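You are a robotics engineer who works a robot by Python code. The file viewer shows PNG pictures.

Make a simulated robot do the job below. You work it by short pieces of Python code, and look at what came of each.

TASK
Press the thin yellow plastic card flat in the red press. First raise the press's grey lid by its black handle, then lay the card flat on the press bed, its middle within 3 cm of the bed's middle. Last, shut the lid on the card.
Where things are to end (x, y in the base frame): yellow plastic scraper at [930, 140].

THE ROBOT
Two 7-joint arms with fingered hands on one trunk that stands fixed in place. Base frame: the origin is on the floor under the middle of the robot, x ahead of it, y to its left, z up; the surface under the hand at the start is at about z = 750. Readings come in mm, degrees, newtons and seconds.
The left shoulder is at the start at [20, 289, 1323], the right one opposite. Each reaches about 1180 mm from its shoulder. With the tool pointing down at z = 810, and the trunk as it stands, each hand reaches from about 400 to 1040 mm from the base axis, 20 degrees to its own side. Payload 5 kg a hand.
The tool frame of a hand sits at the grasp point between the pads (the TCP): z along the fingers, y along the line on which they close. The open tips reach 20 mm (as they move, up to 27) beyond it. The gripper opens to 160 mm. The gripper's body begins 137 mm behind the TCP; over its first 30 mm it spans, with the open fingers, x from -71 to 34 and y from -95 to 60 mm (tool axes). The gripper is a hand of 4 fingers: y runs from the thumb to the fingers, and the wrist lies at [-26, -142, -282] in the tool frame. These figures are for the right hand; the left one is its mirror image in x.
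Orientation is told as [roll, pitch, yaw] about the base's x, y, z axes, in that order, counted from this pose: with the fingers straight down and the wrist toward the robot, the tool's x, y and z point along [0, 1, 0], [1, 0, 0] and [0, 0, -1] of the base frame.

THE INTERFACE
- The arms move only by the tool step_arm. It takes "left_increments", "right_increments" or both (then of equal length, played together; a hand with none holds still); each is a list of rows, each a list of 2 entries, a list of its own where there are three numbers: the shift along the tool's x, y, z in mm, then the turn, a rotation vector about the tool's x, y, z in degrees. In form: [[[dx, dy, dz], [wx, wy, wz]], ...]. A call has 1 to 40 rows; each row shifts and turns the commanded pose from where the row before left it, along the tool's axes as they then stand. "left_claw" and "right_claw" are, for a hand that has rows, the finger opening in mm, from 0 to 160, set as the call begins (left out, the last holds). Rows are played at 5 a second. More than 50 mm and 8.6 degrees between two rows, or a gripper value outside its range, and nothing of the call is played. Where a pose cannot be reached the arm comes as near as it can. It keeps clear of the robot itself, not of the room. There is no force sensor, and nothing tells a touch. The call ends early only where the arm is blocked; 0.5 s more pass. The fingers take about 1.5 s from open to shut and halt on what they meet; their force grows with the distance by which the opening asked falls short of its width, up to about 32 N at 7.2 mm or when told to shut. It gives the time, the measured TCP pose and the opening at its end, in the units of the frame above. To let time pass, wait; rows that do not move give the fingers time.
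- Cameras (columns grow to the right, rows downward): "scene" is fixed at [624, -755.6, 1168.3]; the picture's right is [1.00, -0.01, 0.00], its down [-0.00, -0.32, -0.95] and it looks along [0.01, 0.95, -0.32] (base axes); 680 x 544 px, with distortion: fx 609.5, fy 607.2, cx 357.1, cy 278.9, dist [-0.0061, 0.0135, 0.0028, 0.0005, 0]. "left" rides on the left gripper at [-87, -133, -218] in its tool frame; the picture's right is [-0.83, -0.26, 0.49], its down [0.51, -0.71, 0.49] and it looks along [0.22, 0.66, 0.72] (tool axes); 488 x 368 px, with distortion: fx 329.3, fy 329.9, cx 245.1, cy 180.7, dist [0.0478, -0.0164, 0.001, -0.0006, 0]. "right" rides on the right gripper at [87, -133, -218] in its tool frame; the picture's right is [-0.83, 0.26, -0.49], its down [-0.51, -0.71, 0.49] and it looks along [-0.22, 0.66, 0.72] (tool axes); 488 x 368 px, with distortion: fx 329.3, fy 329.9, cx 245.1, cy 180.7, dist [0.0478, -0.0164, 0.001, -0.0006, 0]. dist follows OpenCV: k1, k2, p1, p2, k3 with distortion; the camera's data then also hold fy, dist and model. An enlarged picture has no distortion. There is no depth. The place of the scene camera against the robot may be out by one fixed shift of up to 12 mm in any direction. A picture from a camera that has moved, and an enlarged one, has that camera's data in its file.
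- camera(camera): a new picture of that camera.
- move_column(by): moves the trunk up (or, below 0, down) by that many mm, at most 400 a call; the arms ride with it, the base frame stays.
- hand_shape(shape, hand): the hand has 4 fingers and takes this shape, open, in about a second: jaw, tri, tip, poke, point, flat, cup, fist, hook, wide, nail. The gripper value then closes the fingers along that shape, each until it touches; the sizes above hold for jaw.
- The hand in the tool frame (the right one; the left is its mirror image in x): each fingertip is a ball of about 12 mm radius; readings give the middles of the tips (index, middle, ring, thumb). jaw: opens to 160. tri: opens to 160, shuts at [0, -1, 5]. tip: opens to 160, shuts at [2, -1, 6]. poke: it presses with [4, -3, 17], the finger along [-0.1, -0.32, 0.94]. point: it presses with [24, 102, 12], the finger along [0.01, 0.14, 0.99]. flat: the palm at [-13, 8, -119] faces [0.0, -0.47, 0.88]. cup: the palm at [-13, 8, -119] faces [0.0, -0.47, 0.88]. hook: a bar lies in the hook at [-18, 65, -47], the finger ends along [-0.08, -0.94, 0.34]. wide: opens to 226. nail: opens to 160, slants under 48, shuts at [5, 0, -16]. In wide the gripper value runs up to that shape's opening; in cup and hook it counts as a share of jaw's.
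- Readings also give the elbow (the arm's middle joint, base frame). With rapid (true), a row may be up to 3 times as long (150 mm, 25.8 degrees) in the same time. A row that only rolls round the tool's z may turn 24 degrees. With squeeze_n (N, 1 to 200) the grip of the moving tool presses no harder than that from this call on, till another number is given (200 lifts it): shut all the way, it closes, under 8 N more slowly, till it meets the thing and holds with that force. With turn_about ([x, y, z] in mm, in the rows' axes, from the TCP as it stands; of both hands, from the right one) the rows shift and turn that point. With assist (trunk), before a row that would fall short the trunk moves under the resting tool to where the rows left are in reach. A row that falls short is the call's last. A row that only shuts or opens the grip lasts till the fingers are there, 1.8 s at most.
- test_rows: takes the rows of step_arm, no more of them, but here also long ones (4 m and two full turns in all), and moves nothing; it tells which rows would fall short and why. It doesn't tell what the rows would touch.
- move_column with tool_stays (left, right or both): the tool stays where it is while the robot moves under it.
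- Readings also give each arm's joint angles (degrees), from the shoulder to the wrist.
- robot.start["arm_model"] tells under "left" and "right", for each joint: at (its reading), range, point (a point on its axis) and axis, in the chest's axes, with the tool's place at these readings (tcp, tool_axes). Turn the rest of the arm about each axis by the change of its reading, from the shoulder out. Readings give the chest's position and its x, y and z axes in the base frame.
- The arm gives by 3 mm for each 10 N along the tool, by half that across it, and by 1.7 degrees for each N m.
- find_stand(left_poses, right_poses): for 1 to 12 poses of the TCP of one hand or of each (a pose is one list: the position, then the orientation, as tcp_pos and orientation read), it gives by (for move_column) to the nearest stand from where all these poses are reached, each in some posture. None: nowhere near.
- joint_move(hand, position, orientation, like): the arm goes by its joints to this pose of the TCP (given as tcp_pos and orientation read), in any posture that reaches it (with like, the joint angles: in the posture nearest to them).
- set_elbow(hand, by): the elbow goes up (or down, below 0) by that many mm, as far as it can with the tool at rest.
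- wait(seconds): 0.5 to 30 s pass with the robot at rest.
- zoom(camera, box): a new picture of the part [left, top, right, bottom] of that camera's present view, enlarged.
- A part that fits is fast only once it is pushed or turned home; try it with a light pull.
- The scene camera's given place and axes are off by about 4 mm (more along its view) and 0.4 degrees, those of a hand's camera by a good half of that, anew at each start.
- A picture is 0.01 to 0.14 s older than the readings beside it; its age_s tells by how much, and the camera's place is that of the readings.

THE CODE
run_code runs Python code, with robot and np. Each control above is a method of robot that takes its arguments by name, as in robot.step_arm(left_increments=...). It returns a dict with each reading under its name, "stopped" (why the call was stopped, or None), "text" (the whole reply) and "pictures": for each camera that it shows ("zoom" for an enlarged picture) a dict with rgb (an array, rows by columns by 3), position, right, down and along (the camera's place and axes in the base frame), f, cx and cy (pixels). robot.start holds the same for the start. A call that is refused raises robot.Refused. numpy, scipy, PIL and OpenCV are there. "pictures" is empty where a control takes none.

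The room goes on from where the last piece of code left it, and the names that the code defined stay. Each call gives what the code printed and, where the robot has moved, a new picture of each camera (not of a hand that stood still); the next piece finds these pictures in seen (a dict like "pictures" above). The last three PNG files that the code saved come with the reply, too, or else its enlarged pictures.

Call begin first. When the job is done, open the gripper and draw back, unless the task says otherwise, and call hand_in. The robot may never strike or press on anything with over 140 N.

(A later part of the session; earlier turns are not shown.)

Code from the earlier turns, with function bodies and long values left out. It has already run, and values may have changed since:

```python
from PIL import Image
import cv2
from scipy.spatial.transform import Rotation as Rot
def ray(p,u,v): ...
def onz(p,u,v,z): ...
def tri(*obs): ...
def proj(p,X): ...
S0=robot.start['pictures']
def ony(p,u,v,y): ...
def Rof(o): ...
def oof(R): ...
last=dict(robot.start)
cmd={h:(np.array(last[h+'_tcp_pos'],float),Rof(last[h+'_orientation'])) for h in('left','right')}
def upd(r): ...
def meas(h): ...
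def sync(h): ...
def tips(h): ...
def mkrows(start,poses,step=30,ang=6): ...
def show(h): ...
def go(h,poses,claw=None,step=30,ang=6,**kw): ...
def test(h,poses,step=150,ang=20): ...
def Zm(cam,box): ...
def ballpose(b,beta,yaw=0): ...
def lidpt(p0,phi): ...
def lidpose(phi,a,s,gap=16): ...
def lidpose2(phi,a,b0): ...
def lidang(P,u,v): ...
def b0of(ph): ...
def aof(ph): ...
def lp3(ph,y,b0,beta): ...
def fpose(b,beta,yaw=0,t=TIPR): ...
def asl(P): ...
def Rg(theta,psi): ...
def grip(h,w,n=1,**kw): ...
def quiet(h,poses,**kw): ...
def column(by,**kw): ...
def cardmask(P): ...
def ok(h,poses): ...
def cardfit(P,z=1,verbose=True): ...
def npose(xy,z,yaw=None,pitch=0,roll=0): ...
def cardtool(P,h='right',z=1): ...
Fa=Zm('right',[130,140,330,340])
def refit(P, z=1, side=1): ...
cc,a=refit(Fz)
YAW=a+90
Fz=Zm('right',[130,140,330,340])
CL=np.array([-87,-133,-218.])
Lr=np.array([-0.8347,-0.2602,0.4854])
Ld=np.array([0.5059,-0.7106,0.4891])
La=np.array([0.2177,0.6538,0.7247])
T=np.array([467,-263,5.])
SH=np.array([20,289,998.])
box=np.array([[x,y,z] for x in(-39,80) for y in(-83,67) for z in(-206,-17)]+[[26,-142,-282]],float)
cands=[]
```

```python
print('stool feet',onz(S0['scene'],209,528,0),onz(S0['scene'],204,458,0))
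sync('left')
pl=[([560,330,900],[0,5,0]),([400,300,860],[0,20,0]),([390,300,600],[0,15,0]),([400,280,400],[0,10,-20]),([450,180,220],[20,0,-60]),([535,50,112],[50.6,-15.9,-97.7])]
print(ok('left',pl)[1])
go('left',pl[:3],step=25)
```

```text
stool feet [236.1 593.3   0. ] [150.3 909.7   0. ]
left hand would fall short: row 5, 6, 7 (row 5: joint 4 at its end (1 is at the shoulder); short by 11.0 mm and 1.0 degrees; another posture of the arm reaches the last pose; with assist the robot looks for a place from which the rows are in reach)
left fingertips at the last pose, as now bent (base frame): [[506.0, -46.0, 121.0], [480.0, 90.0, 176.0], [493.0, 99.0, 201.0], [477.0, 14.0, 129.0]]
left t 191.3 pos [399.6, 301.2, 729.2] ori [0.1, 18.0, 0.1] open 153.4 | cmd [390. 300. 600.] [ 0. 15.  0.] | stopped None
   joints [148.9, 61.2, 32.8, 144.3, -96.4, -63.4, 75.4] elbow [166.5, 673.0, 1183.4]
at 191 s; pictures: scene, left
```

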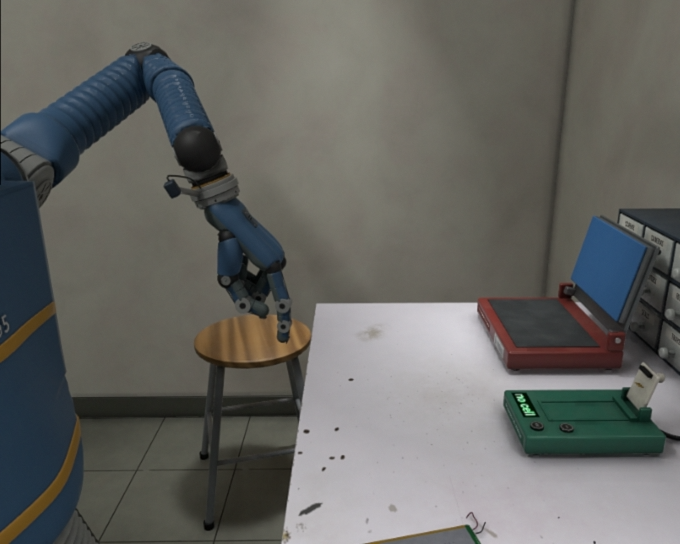

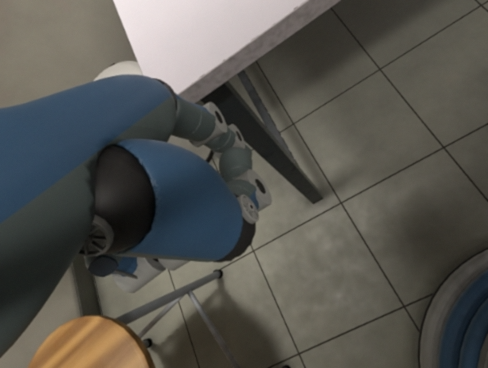

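```python
print(last['text'][:600])
def go(h,poses,claw=None,step=30,ang=6,tol=15,**kw):
    rows,end=mkrows(cmd[h],poses,step,ang)
    for i in range(0,len(rows),40):
        t=robot.test_rows(**{h+'_increments':rows[i:i+40]})['text']
        if 'every row' not in t:
            print('NOT PLAYED',t[:400]); 
            if i: sync(h)
            return dict(stopped='unreachable')
        a={h+'_increments':rows[i:i+40]}
        if claw is not None: a[h+'_claw']=claw
        r=upd(robot.step_arm(**a,**kw))
        if r['stopped'] or 'short' in r['text']:
            print('STOPPED',r['text'][:500]); sync(h); r['stopped']=r['stopped'] or 'short'; return r
    cmd[h]=end; show(h)
    if np.linalg.norm(meas(h)[0]-end[0])>tol: print('OFF TARGET'); 
    return r
sync('left')
pl=[([410,300,720],[0,28,0]),([410,290,520],[0,25,0]),([410,280,400],[0,10,-20]),([450,180,220],[20,0,-60]),([535,50,112],[50.6,-15.9,-97.7])]
print(ok('left',pl)[1])
r=go('left',pl[:2],step=25)
```

```text
time: 191.3
left_tcp_pos: [399.6, 301.2, 729.2]
left_orientation: [0.1, 18.0, 0.1]
left_opening: 153.4
left_shape: point
left_fingertips: [[-22.5, 99.6, 0.0], [17.4, -11.1, -90.0], [45.0, -15.2, -98.2], [-30.0, 47.5, -41.6]]
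left_joint angles: [148.9, 61.2, 32.8, 144.3, -96.4, -63.4, 75.4]
left_elbow: [166.5, 673.0, 1183.4]
left hand out of reach, approached as far as the arm can: row 20 (row 20: joint 4 at its end (1 is at the shoulder); short by 13.0 mm and 1.0 degrees)
right_tcp_pos: [467.8, -263.5, 18.2]
right_orientation: [-0.2, -0.2, 49.9]
right_opening: 57.0
right_shape: nail
right_fing
every row is in reach
left fingertips at the last pose, as now bent (base frame): [[503.0, -50.0, 124.0], [477.0, 86.0, 178.0], [490.0, 96.0, 203.0], [474.0, 11.0, 131.0]]
left t 194.2 pos [406.9, 289.2, 522.0] ori [0.0, 25.4, 0.0] open 153.4 | cmd [410. 290. 520.] [ 0. 25.  0.] | stopped None
   joints [116.8, 49.7, 31.0, 133.3, -119.7, -50.0, 89.4] elbow [303.7, 617.4, 1106.9]
at 194 s; pictures: scene, left
```

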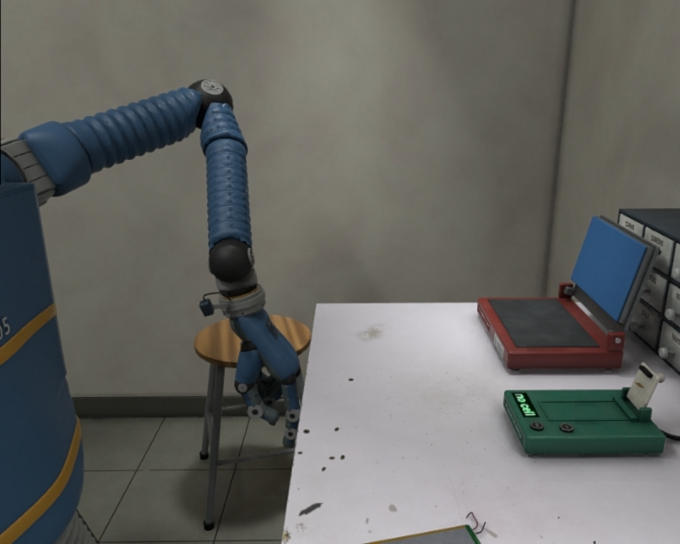

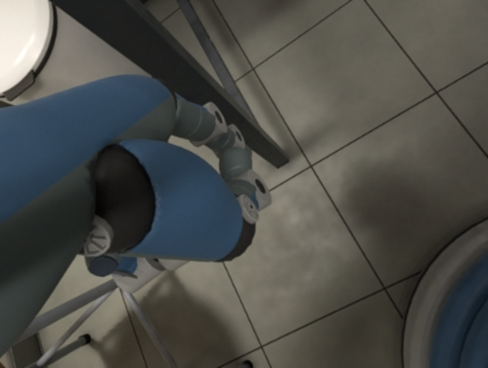

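```python
r=go('left',pl[2:4],step=25)
r=go('left',pl[4:],step=20)
P=robot.camera(camera='left')['pictures']['left']; c=proj(P,meas('right')[0]); print(c,P['position'])
LV=Zm('left',[c[0]-60,max(0,c[1]-45),c[0]+60,max(0,c[1]-45)+90])
```

```text
left t 199.0 pos [445.6, 180.3, 223.2] ori [19.8, 0.3, -60.1] open 153.4 | cmd [450. 180. 220.] [ 20.   0. -60.] | stopped None
   joints [-6.4, 33.8, 141.4, 105.3, -164.6, -37.7, -22.0] elbow [4.7, 519.4, 616.3]
left t 201.7 pos [530.9, 48.7, 115.3] ori [50.4, -15.8, -97.7] open 153.4 | cmd [535.  50. 112.] [ 50.6 -15.9 -97.7] | stopped None
   joints [25.9, 23.4, 87.4, 52.4, -139.9, 34.6, -49.0] elbow [204.1, 434.0, 618.3]
[312.6  64.9] [328.5 225.5 145.9]
at 202 s; pictures: scene, left, 465_zoom.png
```

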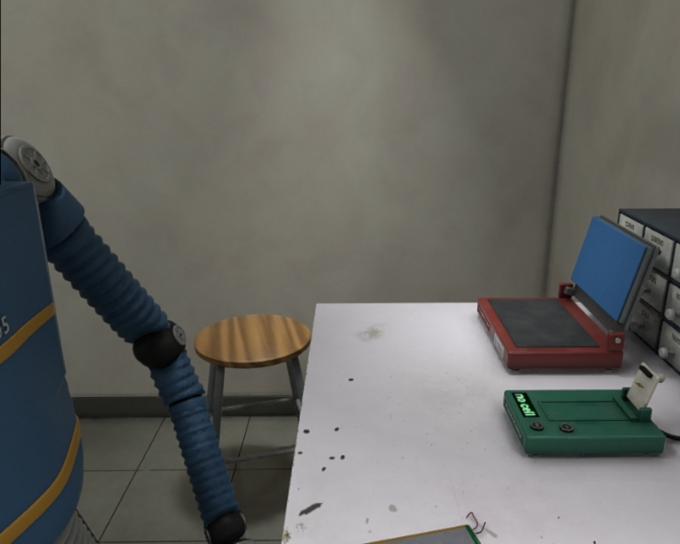

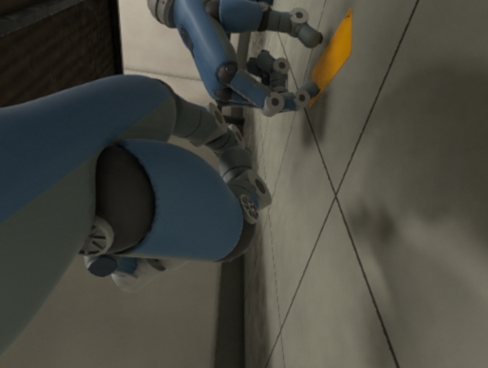

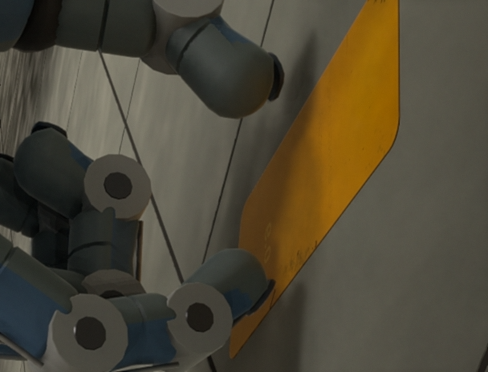

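```python
def side(name='side.png',w=84):
    P=robot.camera(camera='left')['pictures']['left']; p,R=meas('right')
    c=proj(P,[p[0],p[1],max(p[2]-5,5)]); hh=w*368/488
    out=[]
    for t in tips('right')[[0,3]]:
        c=proj(P,t+[0,0,-6]); x0=np.clip(c[0]-w/2,0,488-w); y0=np.clip(c[1]-hh/2,0,368-hh)
        Q=Zm('left',[x0,y0,x0+w,y0+hh]); im=np.rot90(Q['rgb'],-1)
        im=(255*(im/255.)**0.7).astype(np.uint8); out.append(cv2.resize(im,None,fx=1.6,fy=1.6,interpolation=cv2.INTER_CUBIC)[130:650])
    H_=min(o.shape[0] for o in out); im=np.hstack([o[:H_] for o in out])
    Image.fromarray(im).save(name); return im
def st(tag=''):
    print(tag,'z %.1f'%meas('right')[0][2],'dTCP',meas('right')[0]-cmd['right'][0],last['right_orientation'],last['right_fingertips'][0],last['right_fingertips'][3],'ring',last['right_fingertips'][2][2],'open',last['right_opening'])
for z in (11,8,6):
    quiet('right',[npose(cc,z)],step=4); st(z)
side();
```

```text
11 z 12.1 dTCP [1.4 1.2 1.1] [0.0, -0.2, 50.0] [2.4, 41.3, -7.0] [1.2, -42.6, -8.7] ring -87.8 open 57.0
8 z 8.4 dTCP [0.6 0.7 0.4] [0.0, -0.2, 50.0] [2.4, 41.3, -7.0] [1.2, -42.6, -8.7] ring -87.8 open 57.0
6 z 7.6 dTCP [1.7 1.6 1.6] [-0.1, -0.4, 50.1] [2.0, 39.9, -7.1] [1.5, -41.5, -10.0] ring -87.8 open 56.8
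at 204 s; pictures: scene, right, side.png
```

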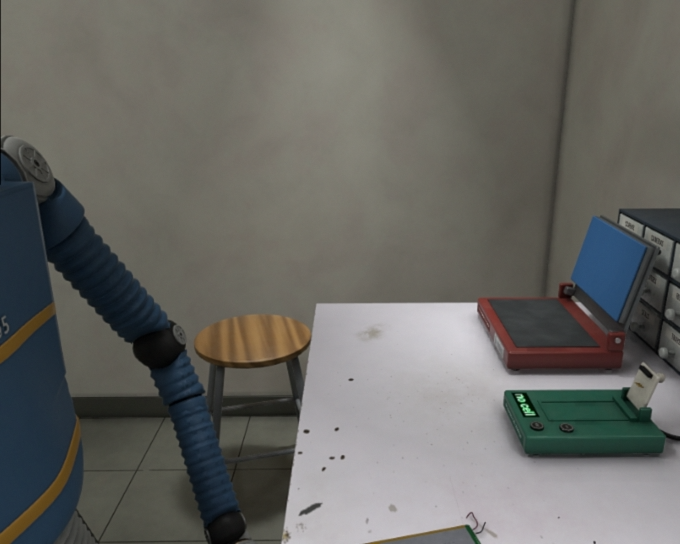

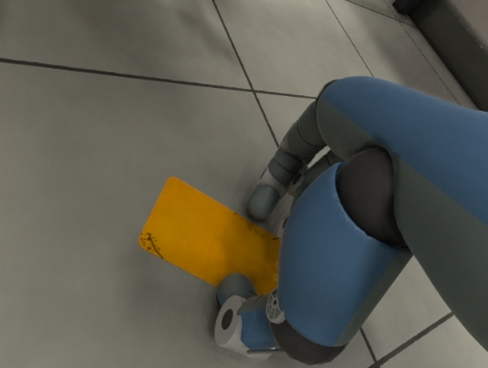

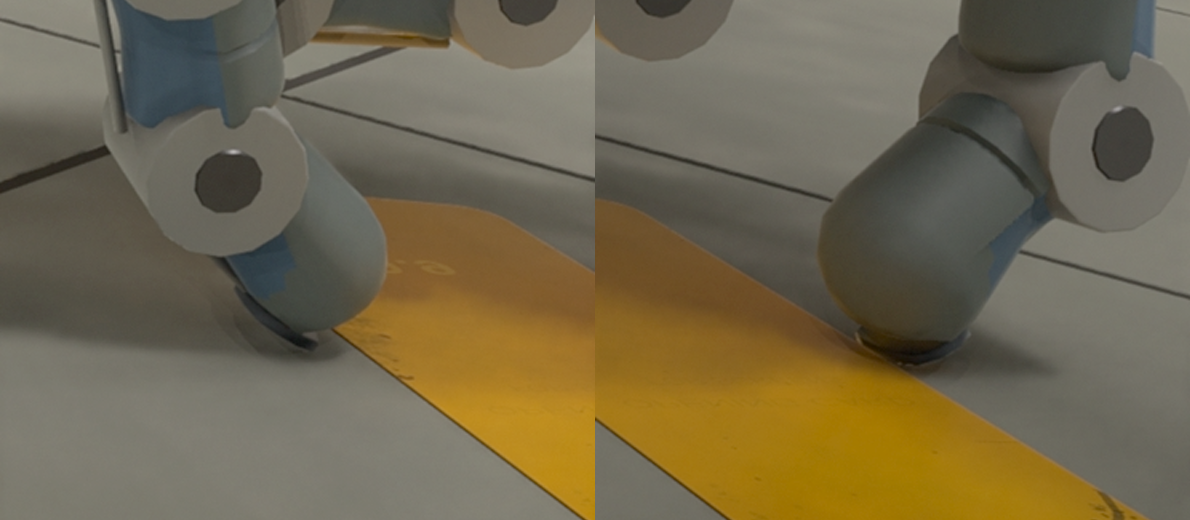

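```python
ey=np.array([np.cos(np.radians(YAW)),np.sin(np.radians(YAW))])
quiet('right',[npose(cc,12)],step=4)
c2=cc-3.2*ey
quiet('right',[npose(c2,12)],step=4)
for z in (6,2):
    quiet('right',[npose(c2,z)],step=3); st(z)
side();
```

```text
6 z 8.0 dTCP [-0.5 -0.4  2. ] [-0.1, -0.1, 50.0] [2.6, 40.6, -7.3] [1.8, -42.7, -8.1] ring -87.8 open 57.0
2 z 6.7 dTCP [-0.  -0.2  4.7] [0.0, 0.1, 50.1] [2.0, 40.0, -7.2] [1.8, -42.7, -8.1] ring -87.8 open 56.3
at 207 s; pictures: scene, right, side.png
```

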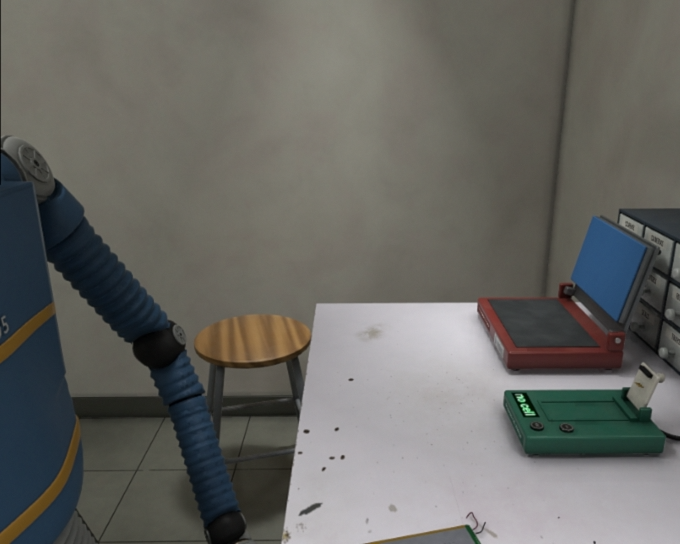

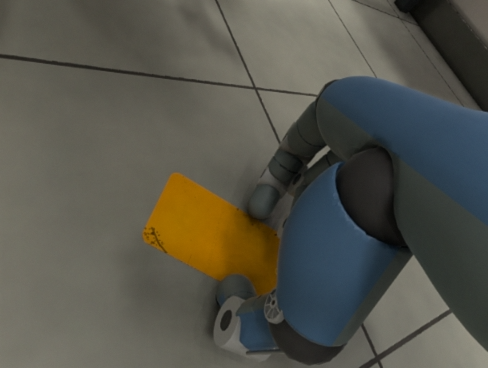

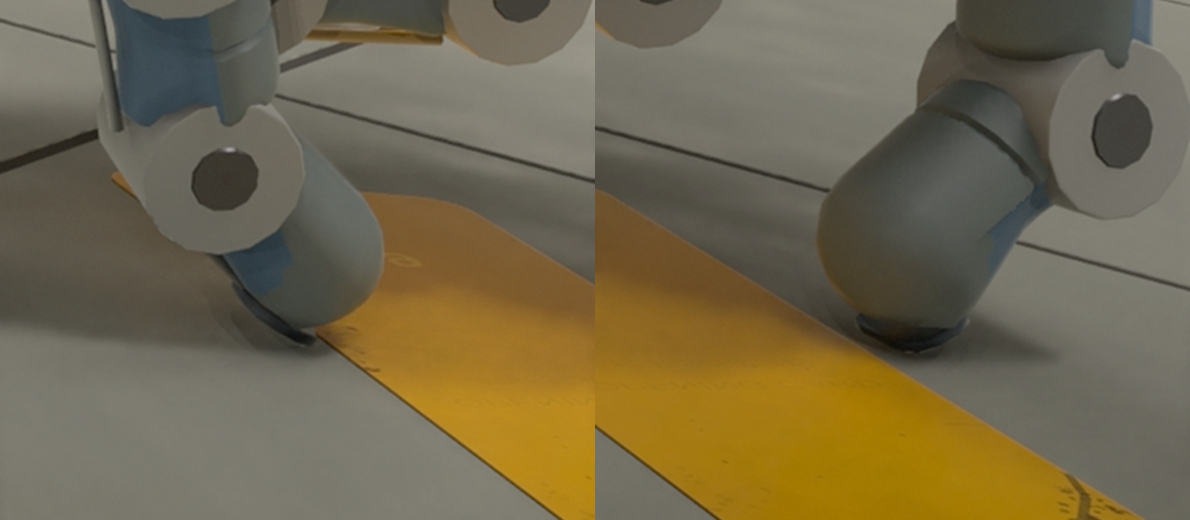

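```python
quiet('right',[npose(c2,-1.5)],step=3); st('pre')
grip('right',53,n=4,squeeze_n=15); st('53')
upd(robot.wait(seconds=0.7)); st('53w')
side();
```

```text
pre z 6.4 dTCP [0.4 1.2 7.9] [0.1, 0.4, 50.1] [1.1, 39.3, -8.6] [1.8, -43.8, -9.2] ring -87.8 open 56.2
t 209.4 open 54.4 [[3.0, 37.6, -8.3], [-14.7, -3.5, -91.9], [-44.9, -6.7, -103.1], [1.8, -40.0, -11.3]] pos [468.1, -264.3, 5.8] None
53 z 5.8 dTCP [2.  2.5 7.3] [0.2, -0.6, 49.9] [3.0, 37.6, -8.3] [1.8, -40.0, -11.3] ring -103.1 open 54.4
53w z 5.8 dTCP [2.  2.5 7.3] [0.2, -0.6, 49.9] [3.0, 37.6, -8.3] [1.8, -40.0, -11.3] ring -103.1 open 54.4
at 210 s; pictures: scene, side.png
```

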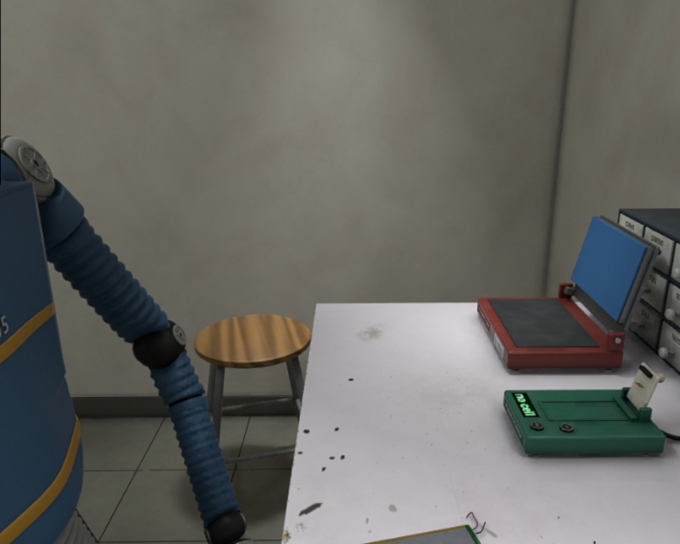

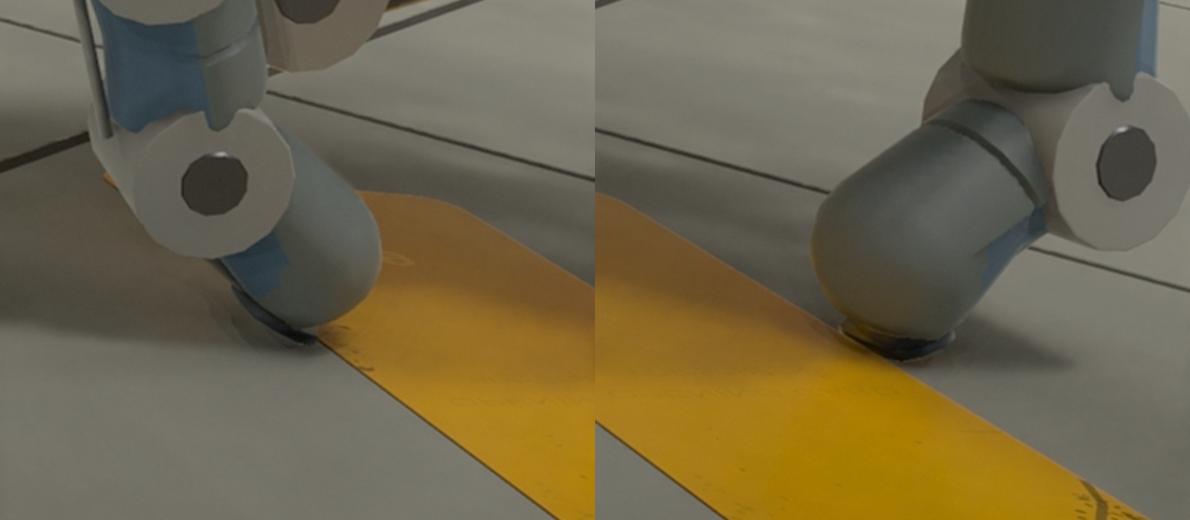

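```python
grip('right',49,n=4); st('49')
upd(robot.wait(seconds=0.7)); st('49w')
side();
```

```text
t 211.0 open 53.8 [[3.0, 38.0, -10.2], [-14.7, -3.5, -91.9], [-44.9, -6.7, -103.1], [2.0, -39.9, -11.9]] pos [468.5, -264.6, 5.3] None
49 z 5.3 dTCP [2.4 2.2 6.8] [0.2, -0.6, 49.8] [3.0, 38.0, -10.2] [2.0, -39.9, -11.9] ring -103.1 open 53.8
49w z 5.4 dTCP [2.  2.  6.9] [0.2, -0.6, 49.8] [3.0, 38.0, -10.2] [2.0, -39.9, -11.9] ring -103.1 open 53.9
at 212 s; pictures: scene, side.png
```

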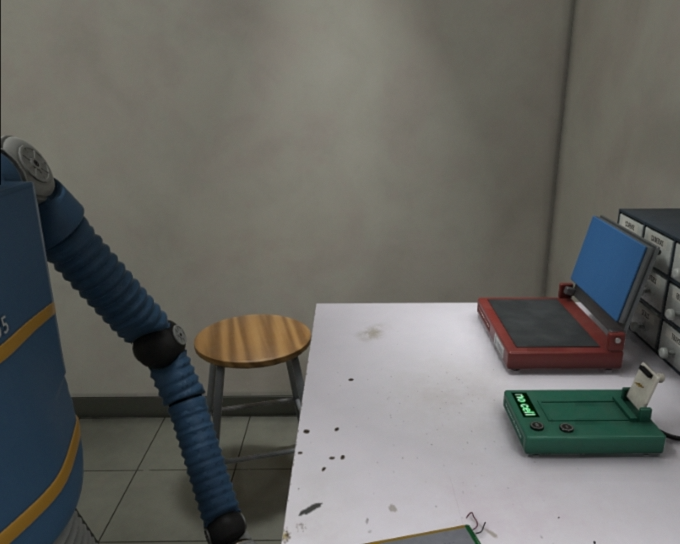

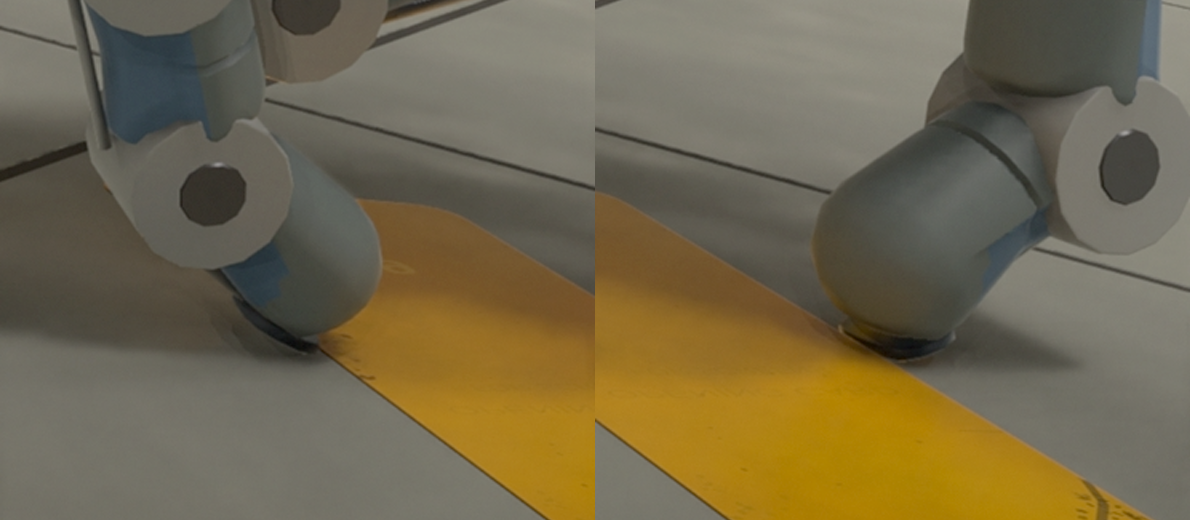

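```python
quiet('right',[npose(c2,4)],step=1.5); st('4'); a1=side()
quiet('right',[npose(c2,13)],step=1.5); st('13'); a2=side()
Image.fromarray(np.vstack([a1[150:450],a2[150:450]])).save('side.png')
```

```text
4 z 5.0 dTCP [-0.7  0.6  1. ] [0.2, -0.3, 49.9] [3.7, 36.2, -14.2] [3.4, -36.8, -17.3] ring -87.4 open 49.5
13 z 13.4 dTCP [-1.  -0.2  0.4] [0.2, -0.3, 49.9] [3.5, 37.0, -13.6] [2.9, -37.4, -16.3] ring -86.8 open 48.8
at 215 s; pictures: scene, right, side.png
```

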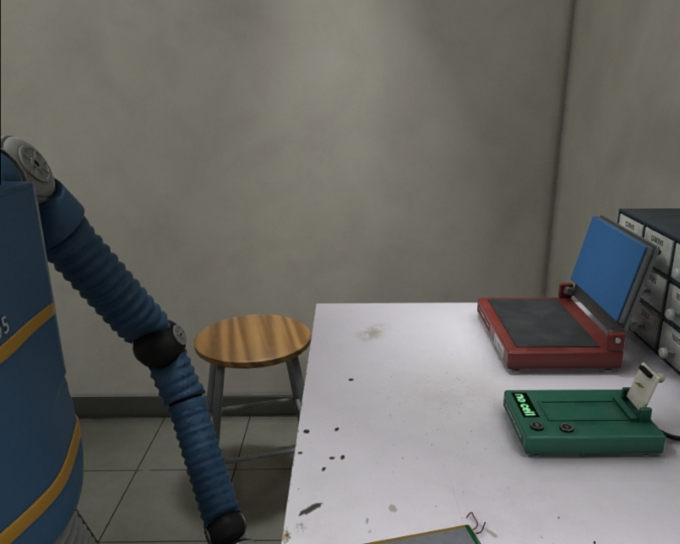

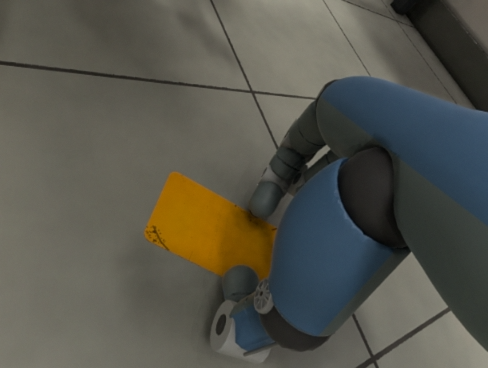

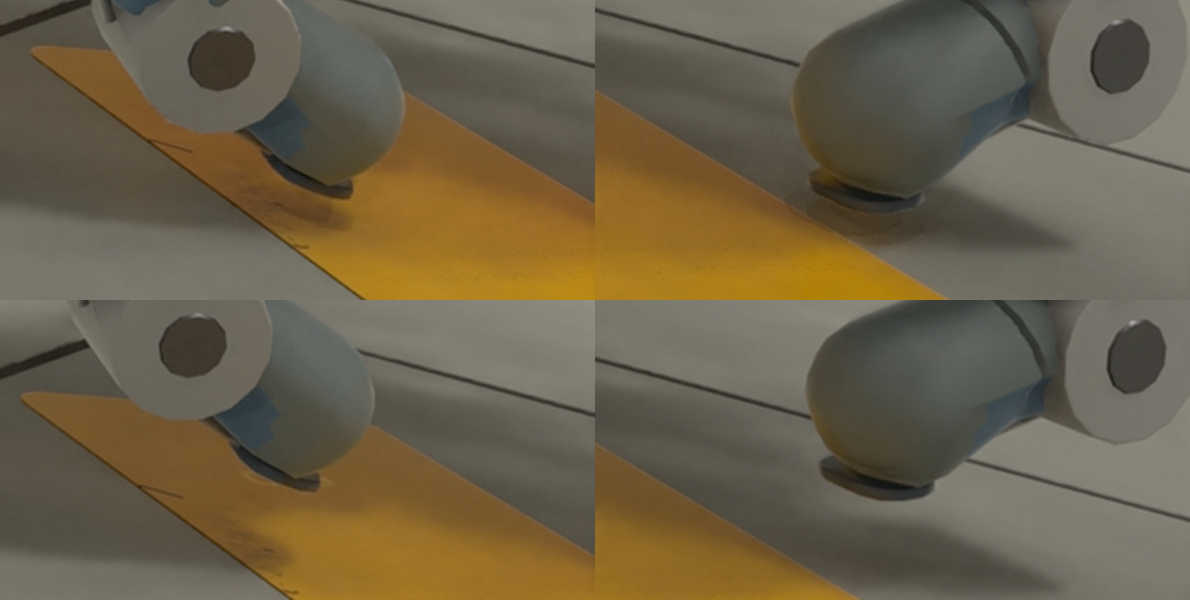

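```python
quiet('right',[npose(c2,35)],step=8)
grip('right',70,squeeze_n=200); grip('right',58); upd(robot.wait(seconds=1.0)); print(last['right_fingertips'],last['right_opening'])
Fz=Zm('right',[110,150,330,350]); cc,a=refit(Fz); YAW=a+90
ey=np.array([np.cos(np.radians(YAW)),np.sin(np.radians(YAW))])
c2=cc-2*ey
for z in (14,9,6):
    quiet('right',[npose(c2,z)],step=6); st(z)
a1=side()
quiet('right',[npose(c2-8*ey,6)],step=2); st('dragged'); a2=side()
Fz=Zm('right',[130,140,330,340]); cardtool(Fz); refit(Fz)
Image.fromarray(np.vstack([a1[150:450],a2[150:450]])).save('side.png')
```

```text
t 217.2 open 70.4 [[0.9, 47.5, 3.5], [-16.9, -5.1, -74.3], [-44.5, -11.8, -86.8], [0.1, -47.9, 3.1]] pos [464.7, -267.0, 34.8] None
t 218.1 open 58.3 [[2.2, 42.4, -5.6], [-16.9, -5.1, -74.3], [-44.5, -11.8, -86.8], [0.8, -42.5, -7.6]] pos [464.7, -267.1, 34.8] None
[[2.2, 42.4, -5.6], [-16.9, -5.1, -74.3], [-44.5, -11.8, -86.8], [2.3, -43.4, -8.2]] 58.1
refit [ 472.7 -254.7] axis -38.5 width 68.2 seen 134
14 z 15.3 dTCP [-1.9  0.2  1.3] [0.2, -0.2, 51.5] [2.2, 42.4, -5.6] [2.3, -43.4, -8.2] ring -86.8 open 58.1
9 z 9.6 dTCP [-0.3  1.2  0.6] [0.3, -0.1, 51.5] [2.2, 42.4, -5.6] [2.3, -43.4, -8.2] ring -86.8 open 58.1
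6 z 9.1 dTCP [-0.2  1.3  3.1] [0.2, -0.2, 51.6] [2.3, 40.5, -6.3] [2.3, -43.4, -8.2] ring -86.8 open 58.0
dragged z 9.0 dTCP [1.8 3.  3. ] [0.1, -0.3, 51.3] [2.4, 41.5, -6.6] [2.5, -41.1, -7.7] ring -86.8 open 57.2
card in tool: x -36.1..80.6  y -30.3..36.5  z 8.1  axis -38.6
refit [ 471.2 -257.7] axis -38.6 width 67.3 seen 117
at 223 s; pictures: scene, right, side.png
```

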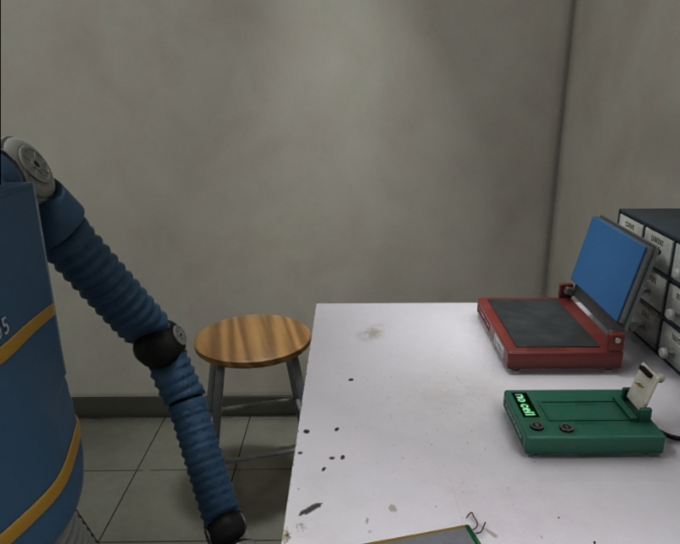

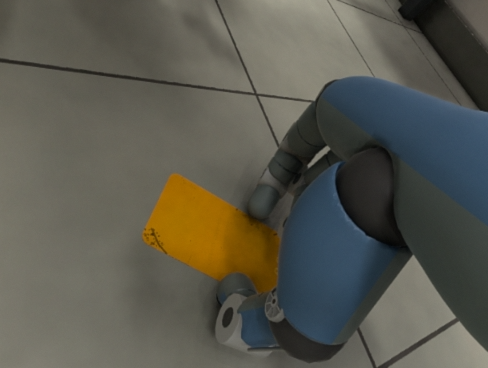

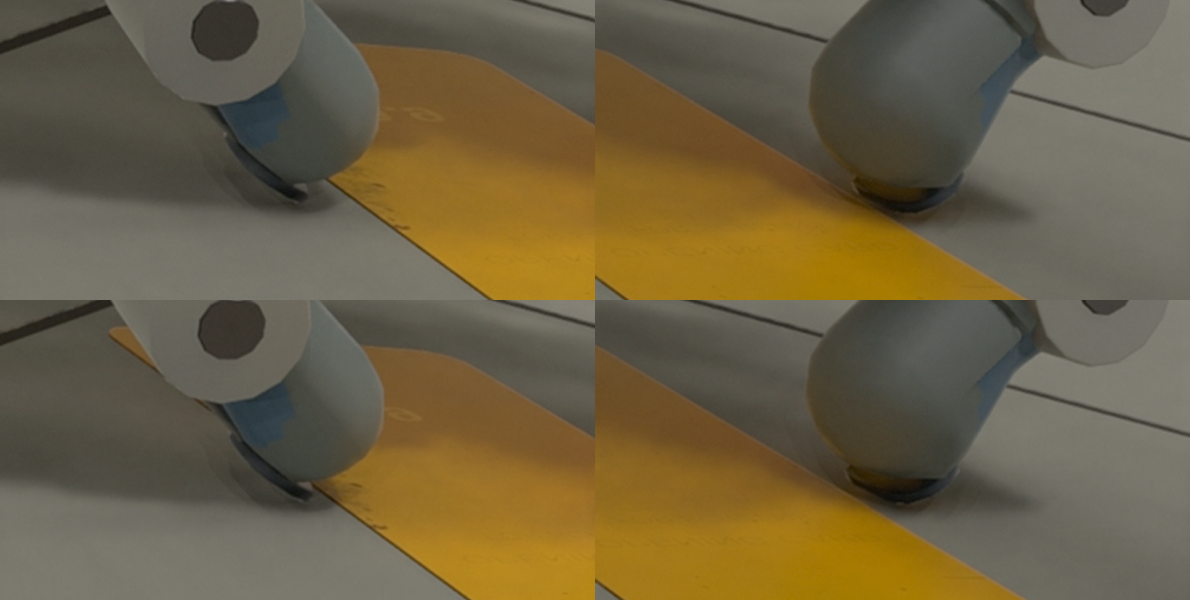

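```python
quiet('right',[npose(c2-20*ey,6)],step=2); st('dragged'); a3=side()
Fz=Zm('right',[130,140,330,340]); cardtool(Fz); refit(Fz)
Image.fromarray(np.vstack([a2[150:450],a3[150:450]])).save('side.png')
```

```text
dragged z 6.7 dTCP [1.9 1.1 0.7] [0.2, -0.3, 51.3] [1.8, 41.4, -6.5] [1.7, -42.0, -8.6] ring -86.8 open 57.1
card in tool: x -38.0..82.7  y -26.5..40.6  z 5.8  axis -38.6
refit [ 464.7 -264.6] axis -38.6 width 68.5 seen 121
at 225 s; pictures: scene, right, side.png
```

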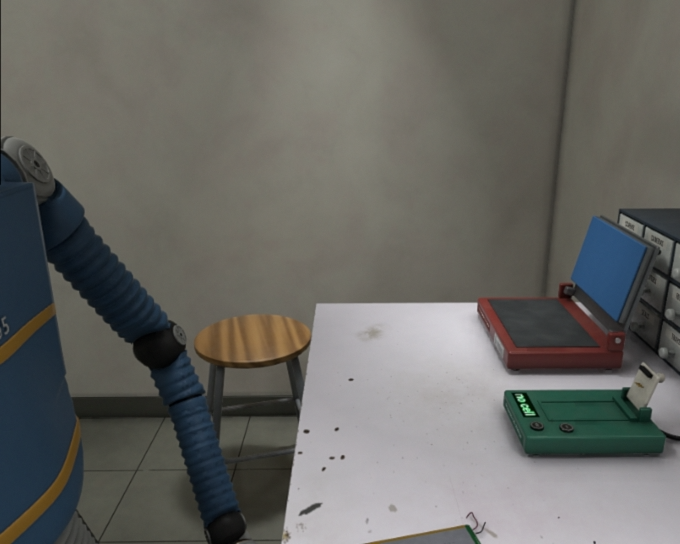

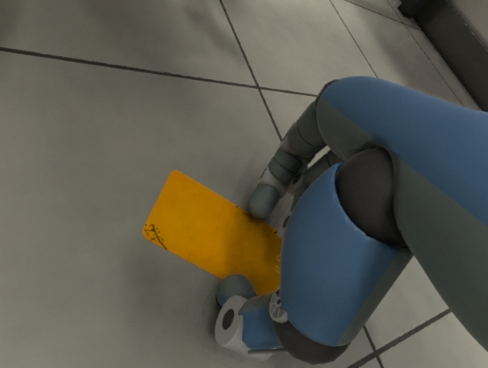

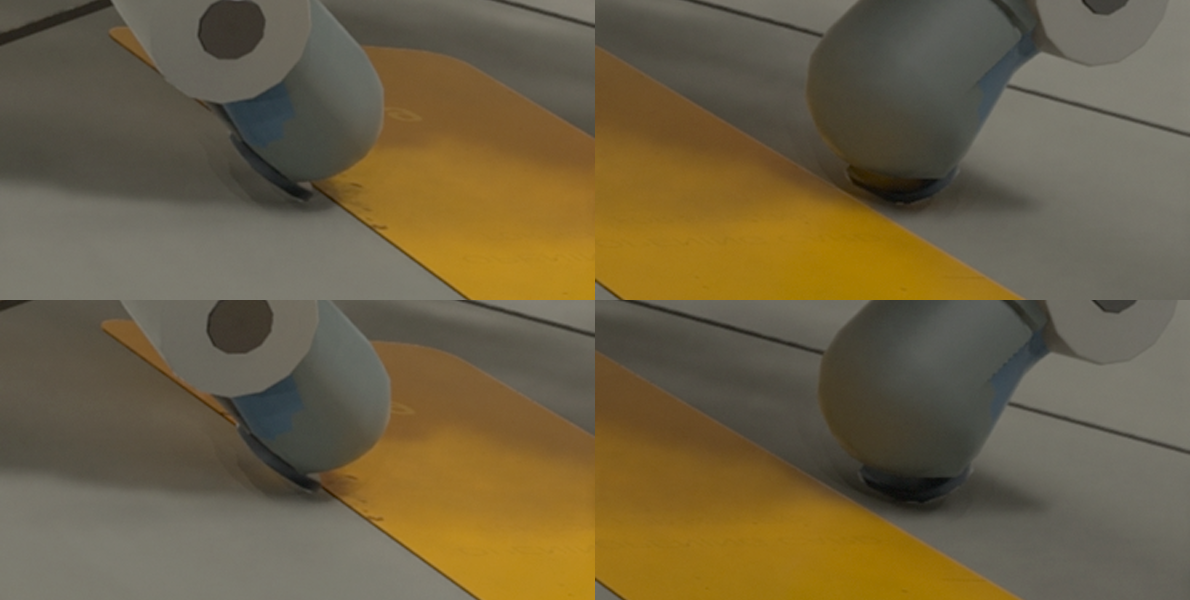

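```python
c3=c2-20*ey
quiet('right',[npose(c3,-2)],step=3); st('pre')
grip('right',53,n=4,squeeze_n=200); st('53'); a1=side()
grip('right',45,n=4); st('45'); a2=side()
Image.fromarray(np.vstack([a1[150:450],a2[150:450]])).save('side.png')
```

```text
pre z 6.4 dTCP [2.4 2.1 8.4] [0.3, -1.1, 51.1] [1.7, 39.6, -6.2] [2.3, -42.7, -11.3] ring -86.8 open 56.0
t 227.6 open 53.7 [[2.5, 39.1, -10.1], [-14.4, -4.4, -91.6], [-45.0, -8.0, -103.4], [2.3, -40.5, -11.2]] pos [465.2, -271.0, 4.3] None
53 z 4.3 dTCP [4.3 2.5 6.3] [0.2, -1.1, 51.1] [2.5, 39.1, -10.1] [2.3, -40.5, -11.2] ring -103.4 open 53.7
t 228.7 open 53.8 [[2.5, 39.1, -10.1], [-15.1, -4.0, -91.2], [-45.0, -8.0, -103.4], [2.2, -38.9, -12.7]] pos [465.0, -271.4, 4.5] None
45 z 4.5 dTCP [4.1 2.1 6.5] [0.0, -1.1, 51.2] [2.5, 39.1, -10.1] [2.2, -38.9, -12.7] ring -103.4 open 53.8
at 229 s; pictures: scene, right, side.png
```

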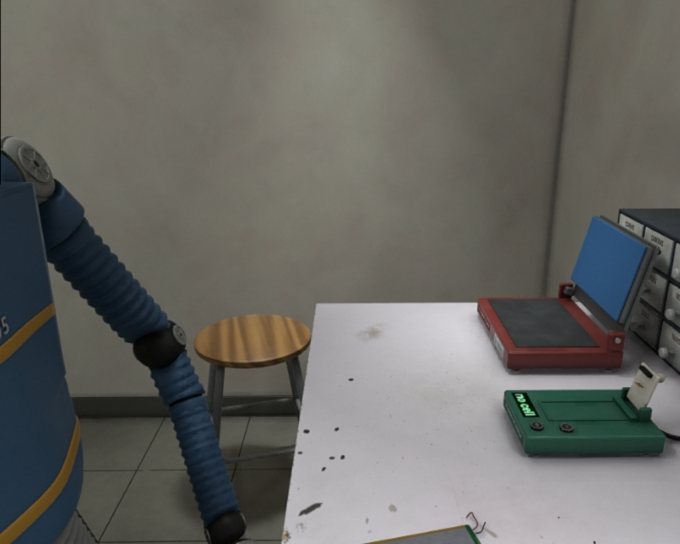

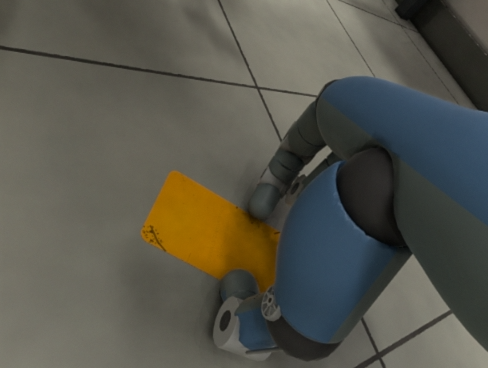

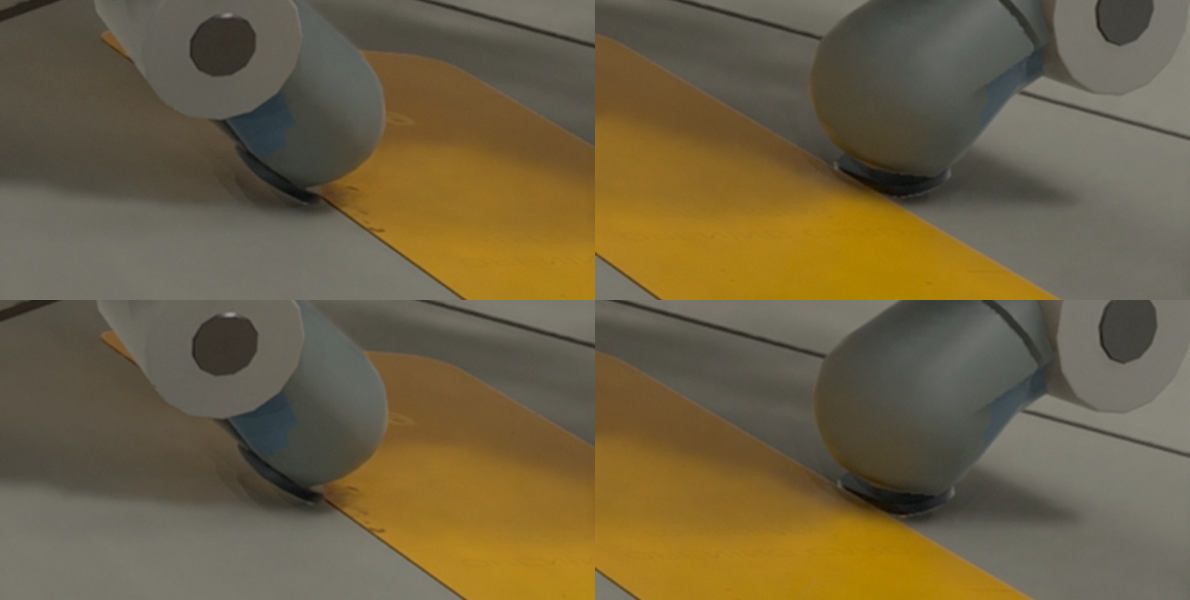

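```python
grip('right',0,n=3,squeeze_n=4); st('4N'); ims=[side()[150:450]]
for z in (2,5,9):
    quiet('right',[npose(c3,z)],step=2); st(z); ims.append(side()[150:450])
    if last['right_opening']<50: break
Image.fromarray(np.vstack(ims)).save('side.png')
```

```text
t 230.0 open 53.0 [[2.5, 39.1, -10.1], [-14.8, -4.3, -90.0], [-44.4, -8.0, -102.1], [1.4, -40.3, -13.9]] pos [465.2, -271.0, 2.7] None
4N z 2.7 dTCP [4.3 2.5 4.7] [0.0, -1.1, 51.3] [2.5, 39.1, -10.1] [1.4, -40.3, -13.9] ring -102.1 open 53.0
2 z 4.1 dTCP [2.5 1.  2.1] [0.1, -0.8, 51.2] [3.6, 40.3, -10.0] [1.9, -39.5, -11.9] ring -98.2 open 53.5
5 z 4.4 dTCP [-1.5 -0.4 -0.6] [0.1, -0.4, 51.5] [3.0, 38.4, -9.9] [2.1, -40.3, -12.1] ring -98.2 open 53.6
9 z 8.8 dTCP [ 0.4  0.5 -0.2] [0.1, -0.1, 51.4] [3.7, 33.7, -14.9] [2.8, -33.8, -16.7] ring -87.2 open 46.8
at 233 s; pictures: scene, right, side.png
```

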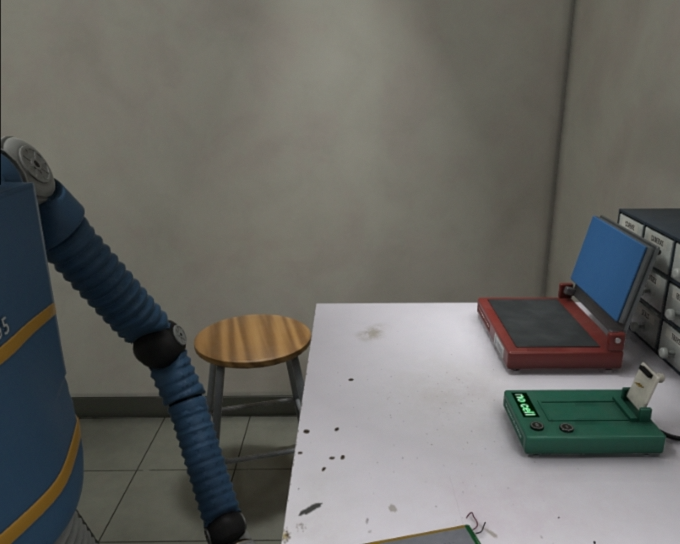

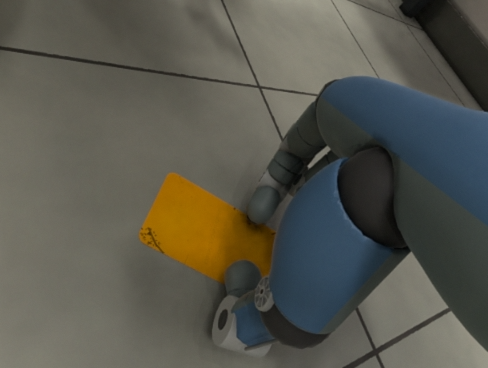

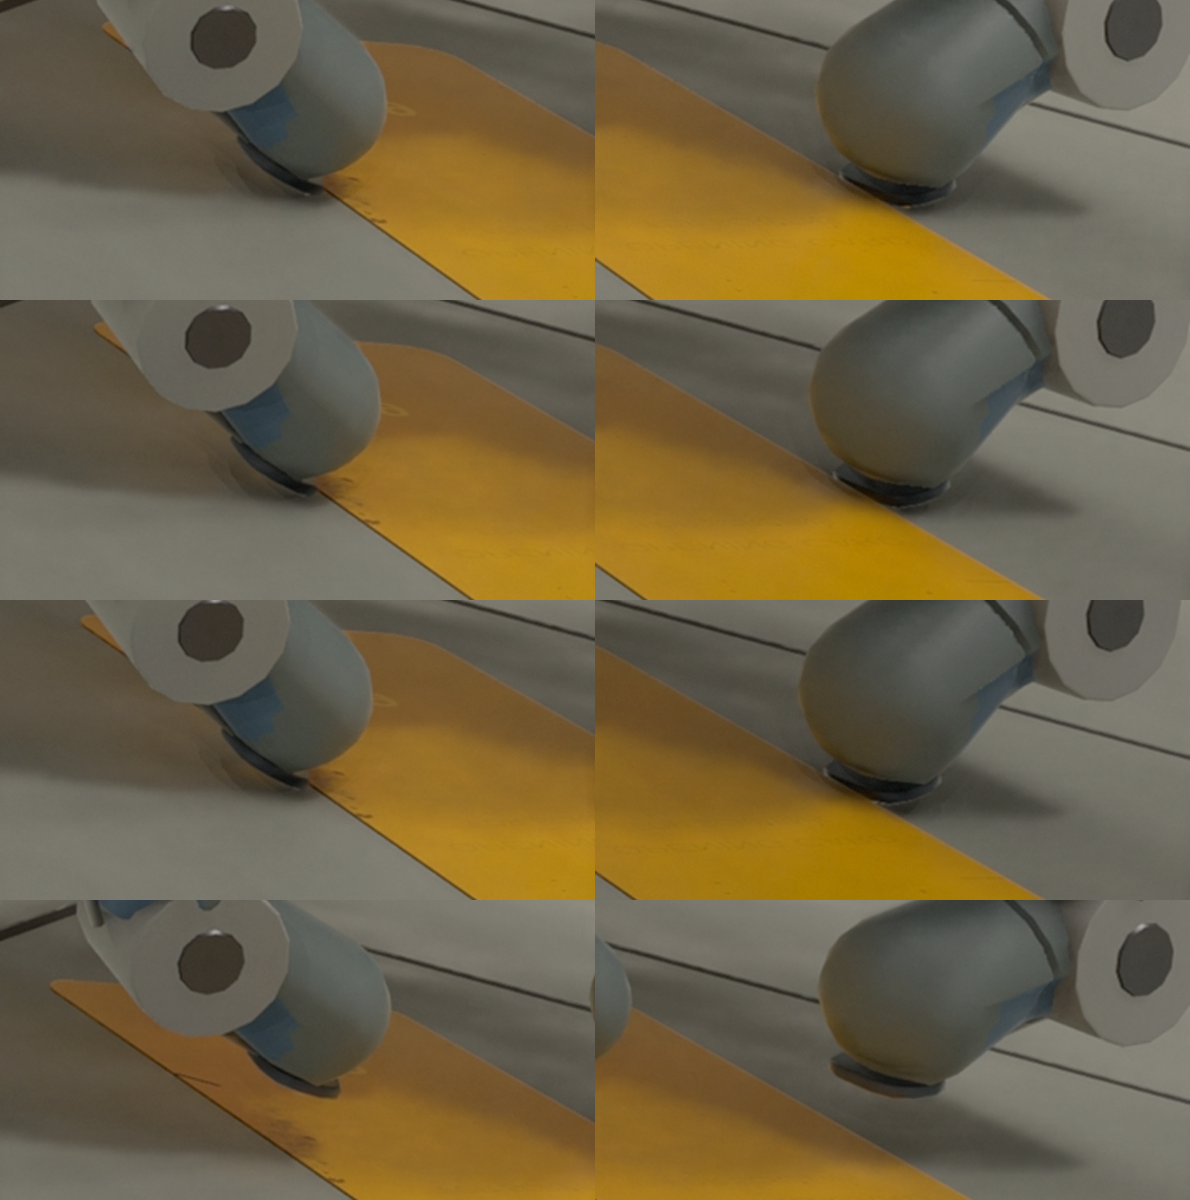

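```python
def astride(off=-1.5,w=57,along=0,zup=35):
    global cc,YAW,ey,ex
    p,R=cmd['right']
    quiet('right',[(np.array([p[0],p[1],max(p[2],zup)]),Rof([0,0,YAW]))],step=8)
    grip('right',w+12,squeeze_n=200); grip('right',w); upd(robot.wait(seconds=1.0))
    Fz=Zm('right',[110,150,330,350]); cc,a=refit(Fz); YAW=a+90
    ey=np.array([np.cos(np.radians(YAW)),np.sin(np.radians(YAW))]); ex=np.array([-ey[1],ey[0]])
    c=cc+off*ey+along*ex
    quiet('right',[npose(c,16)],step=8)
    Fz=Zm('right',[130,140,330,340]); cardtool(Fz)
    return c
c2=astride(off=-3)
quiet('right',[npose(c2,5)],step=4); st('down'); a1=side()
```

```text
t 237.3 open 69.8 [[0.2, 47.2, 4.1], [-16.0, -6.4, -73.6], [-44.9, -11.7, -86.4], [0.4, -48.6, 1.6]] pos [460.5, -273.7, 34.7] None
t 238.1 open 58.0 [[1.6, 41.1, -7.1], [-16.2, -5.4, -74.0], [-44.9, -11.7, -86.4], [1.7, -41.4, -7.5]] pos [460.5, -273.7, 34.7] None
refit [ 461.  -267.2] axis -38.4 width 67.8 seen 134
card in tool: x -38.6..82.9  y -33.9..32.8  z 14.6  axis -38.2
down z 6.7 dTCP [ 0.6 -0.2  1.7] [0.1, -0.1, 51.5] [1.6, 41.1, -7.1] [1.8, -41.7, -9.1] ring -86.4 open 56.8
at 241 s; pictures: scene, right, side.png
```

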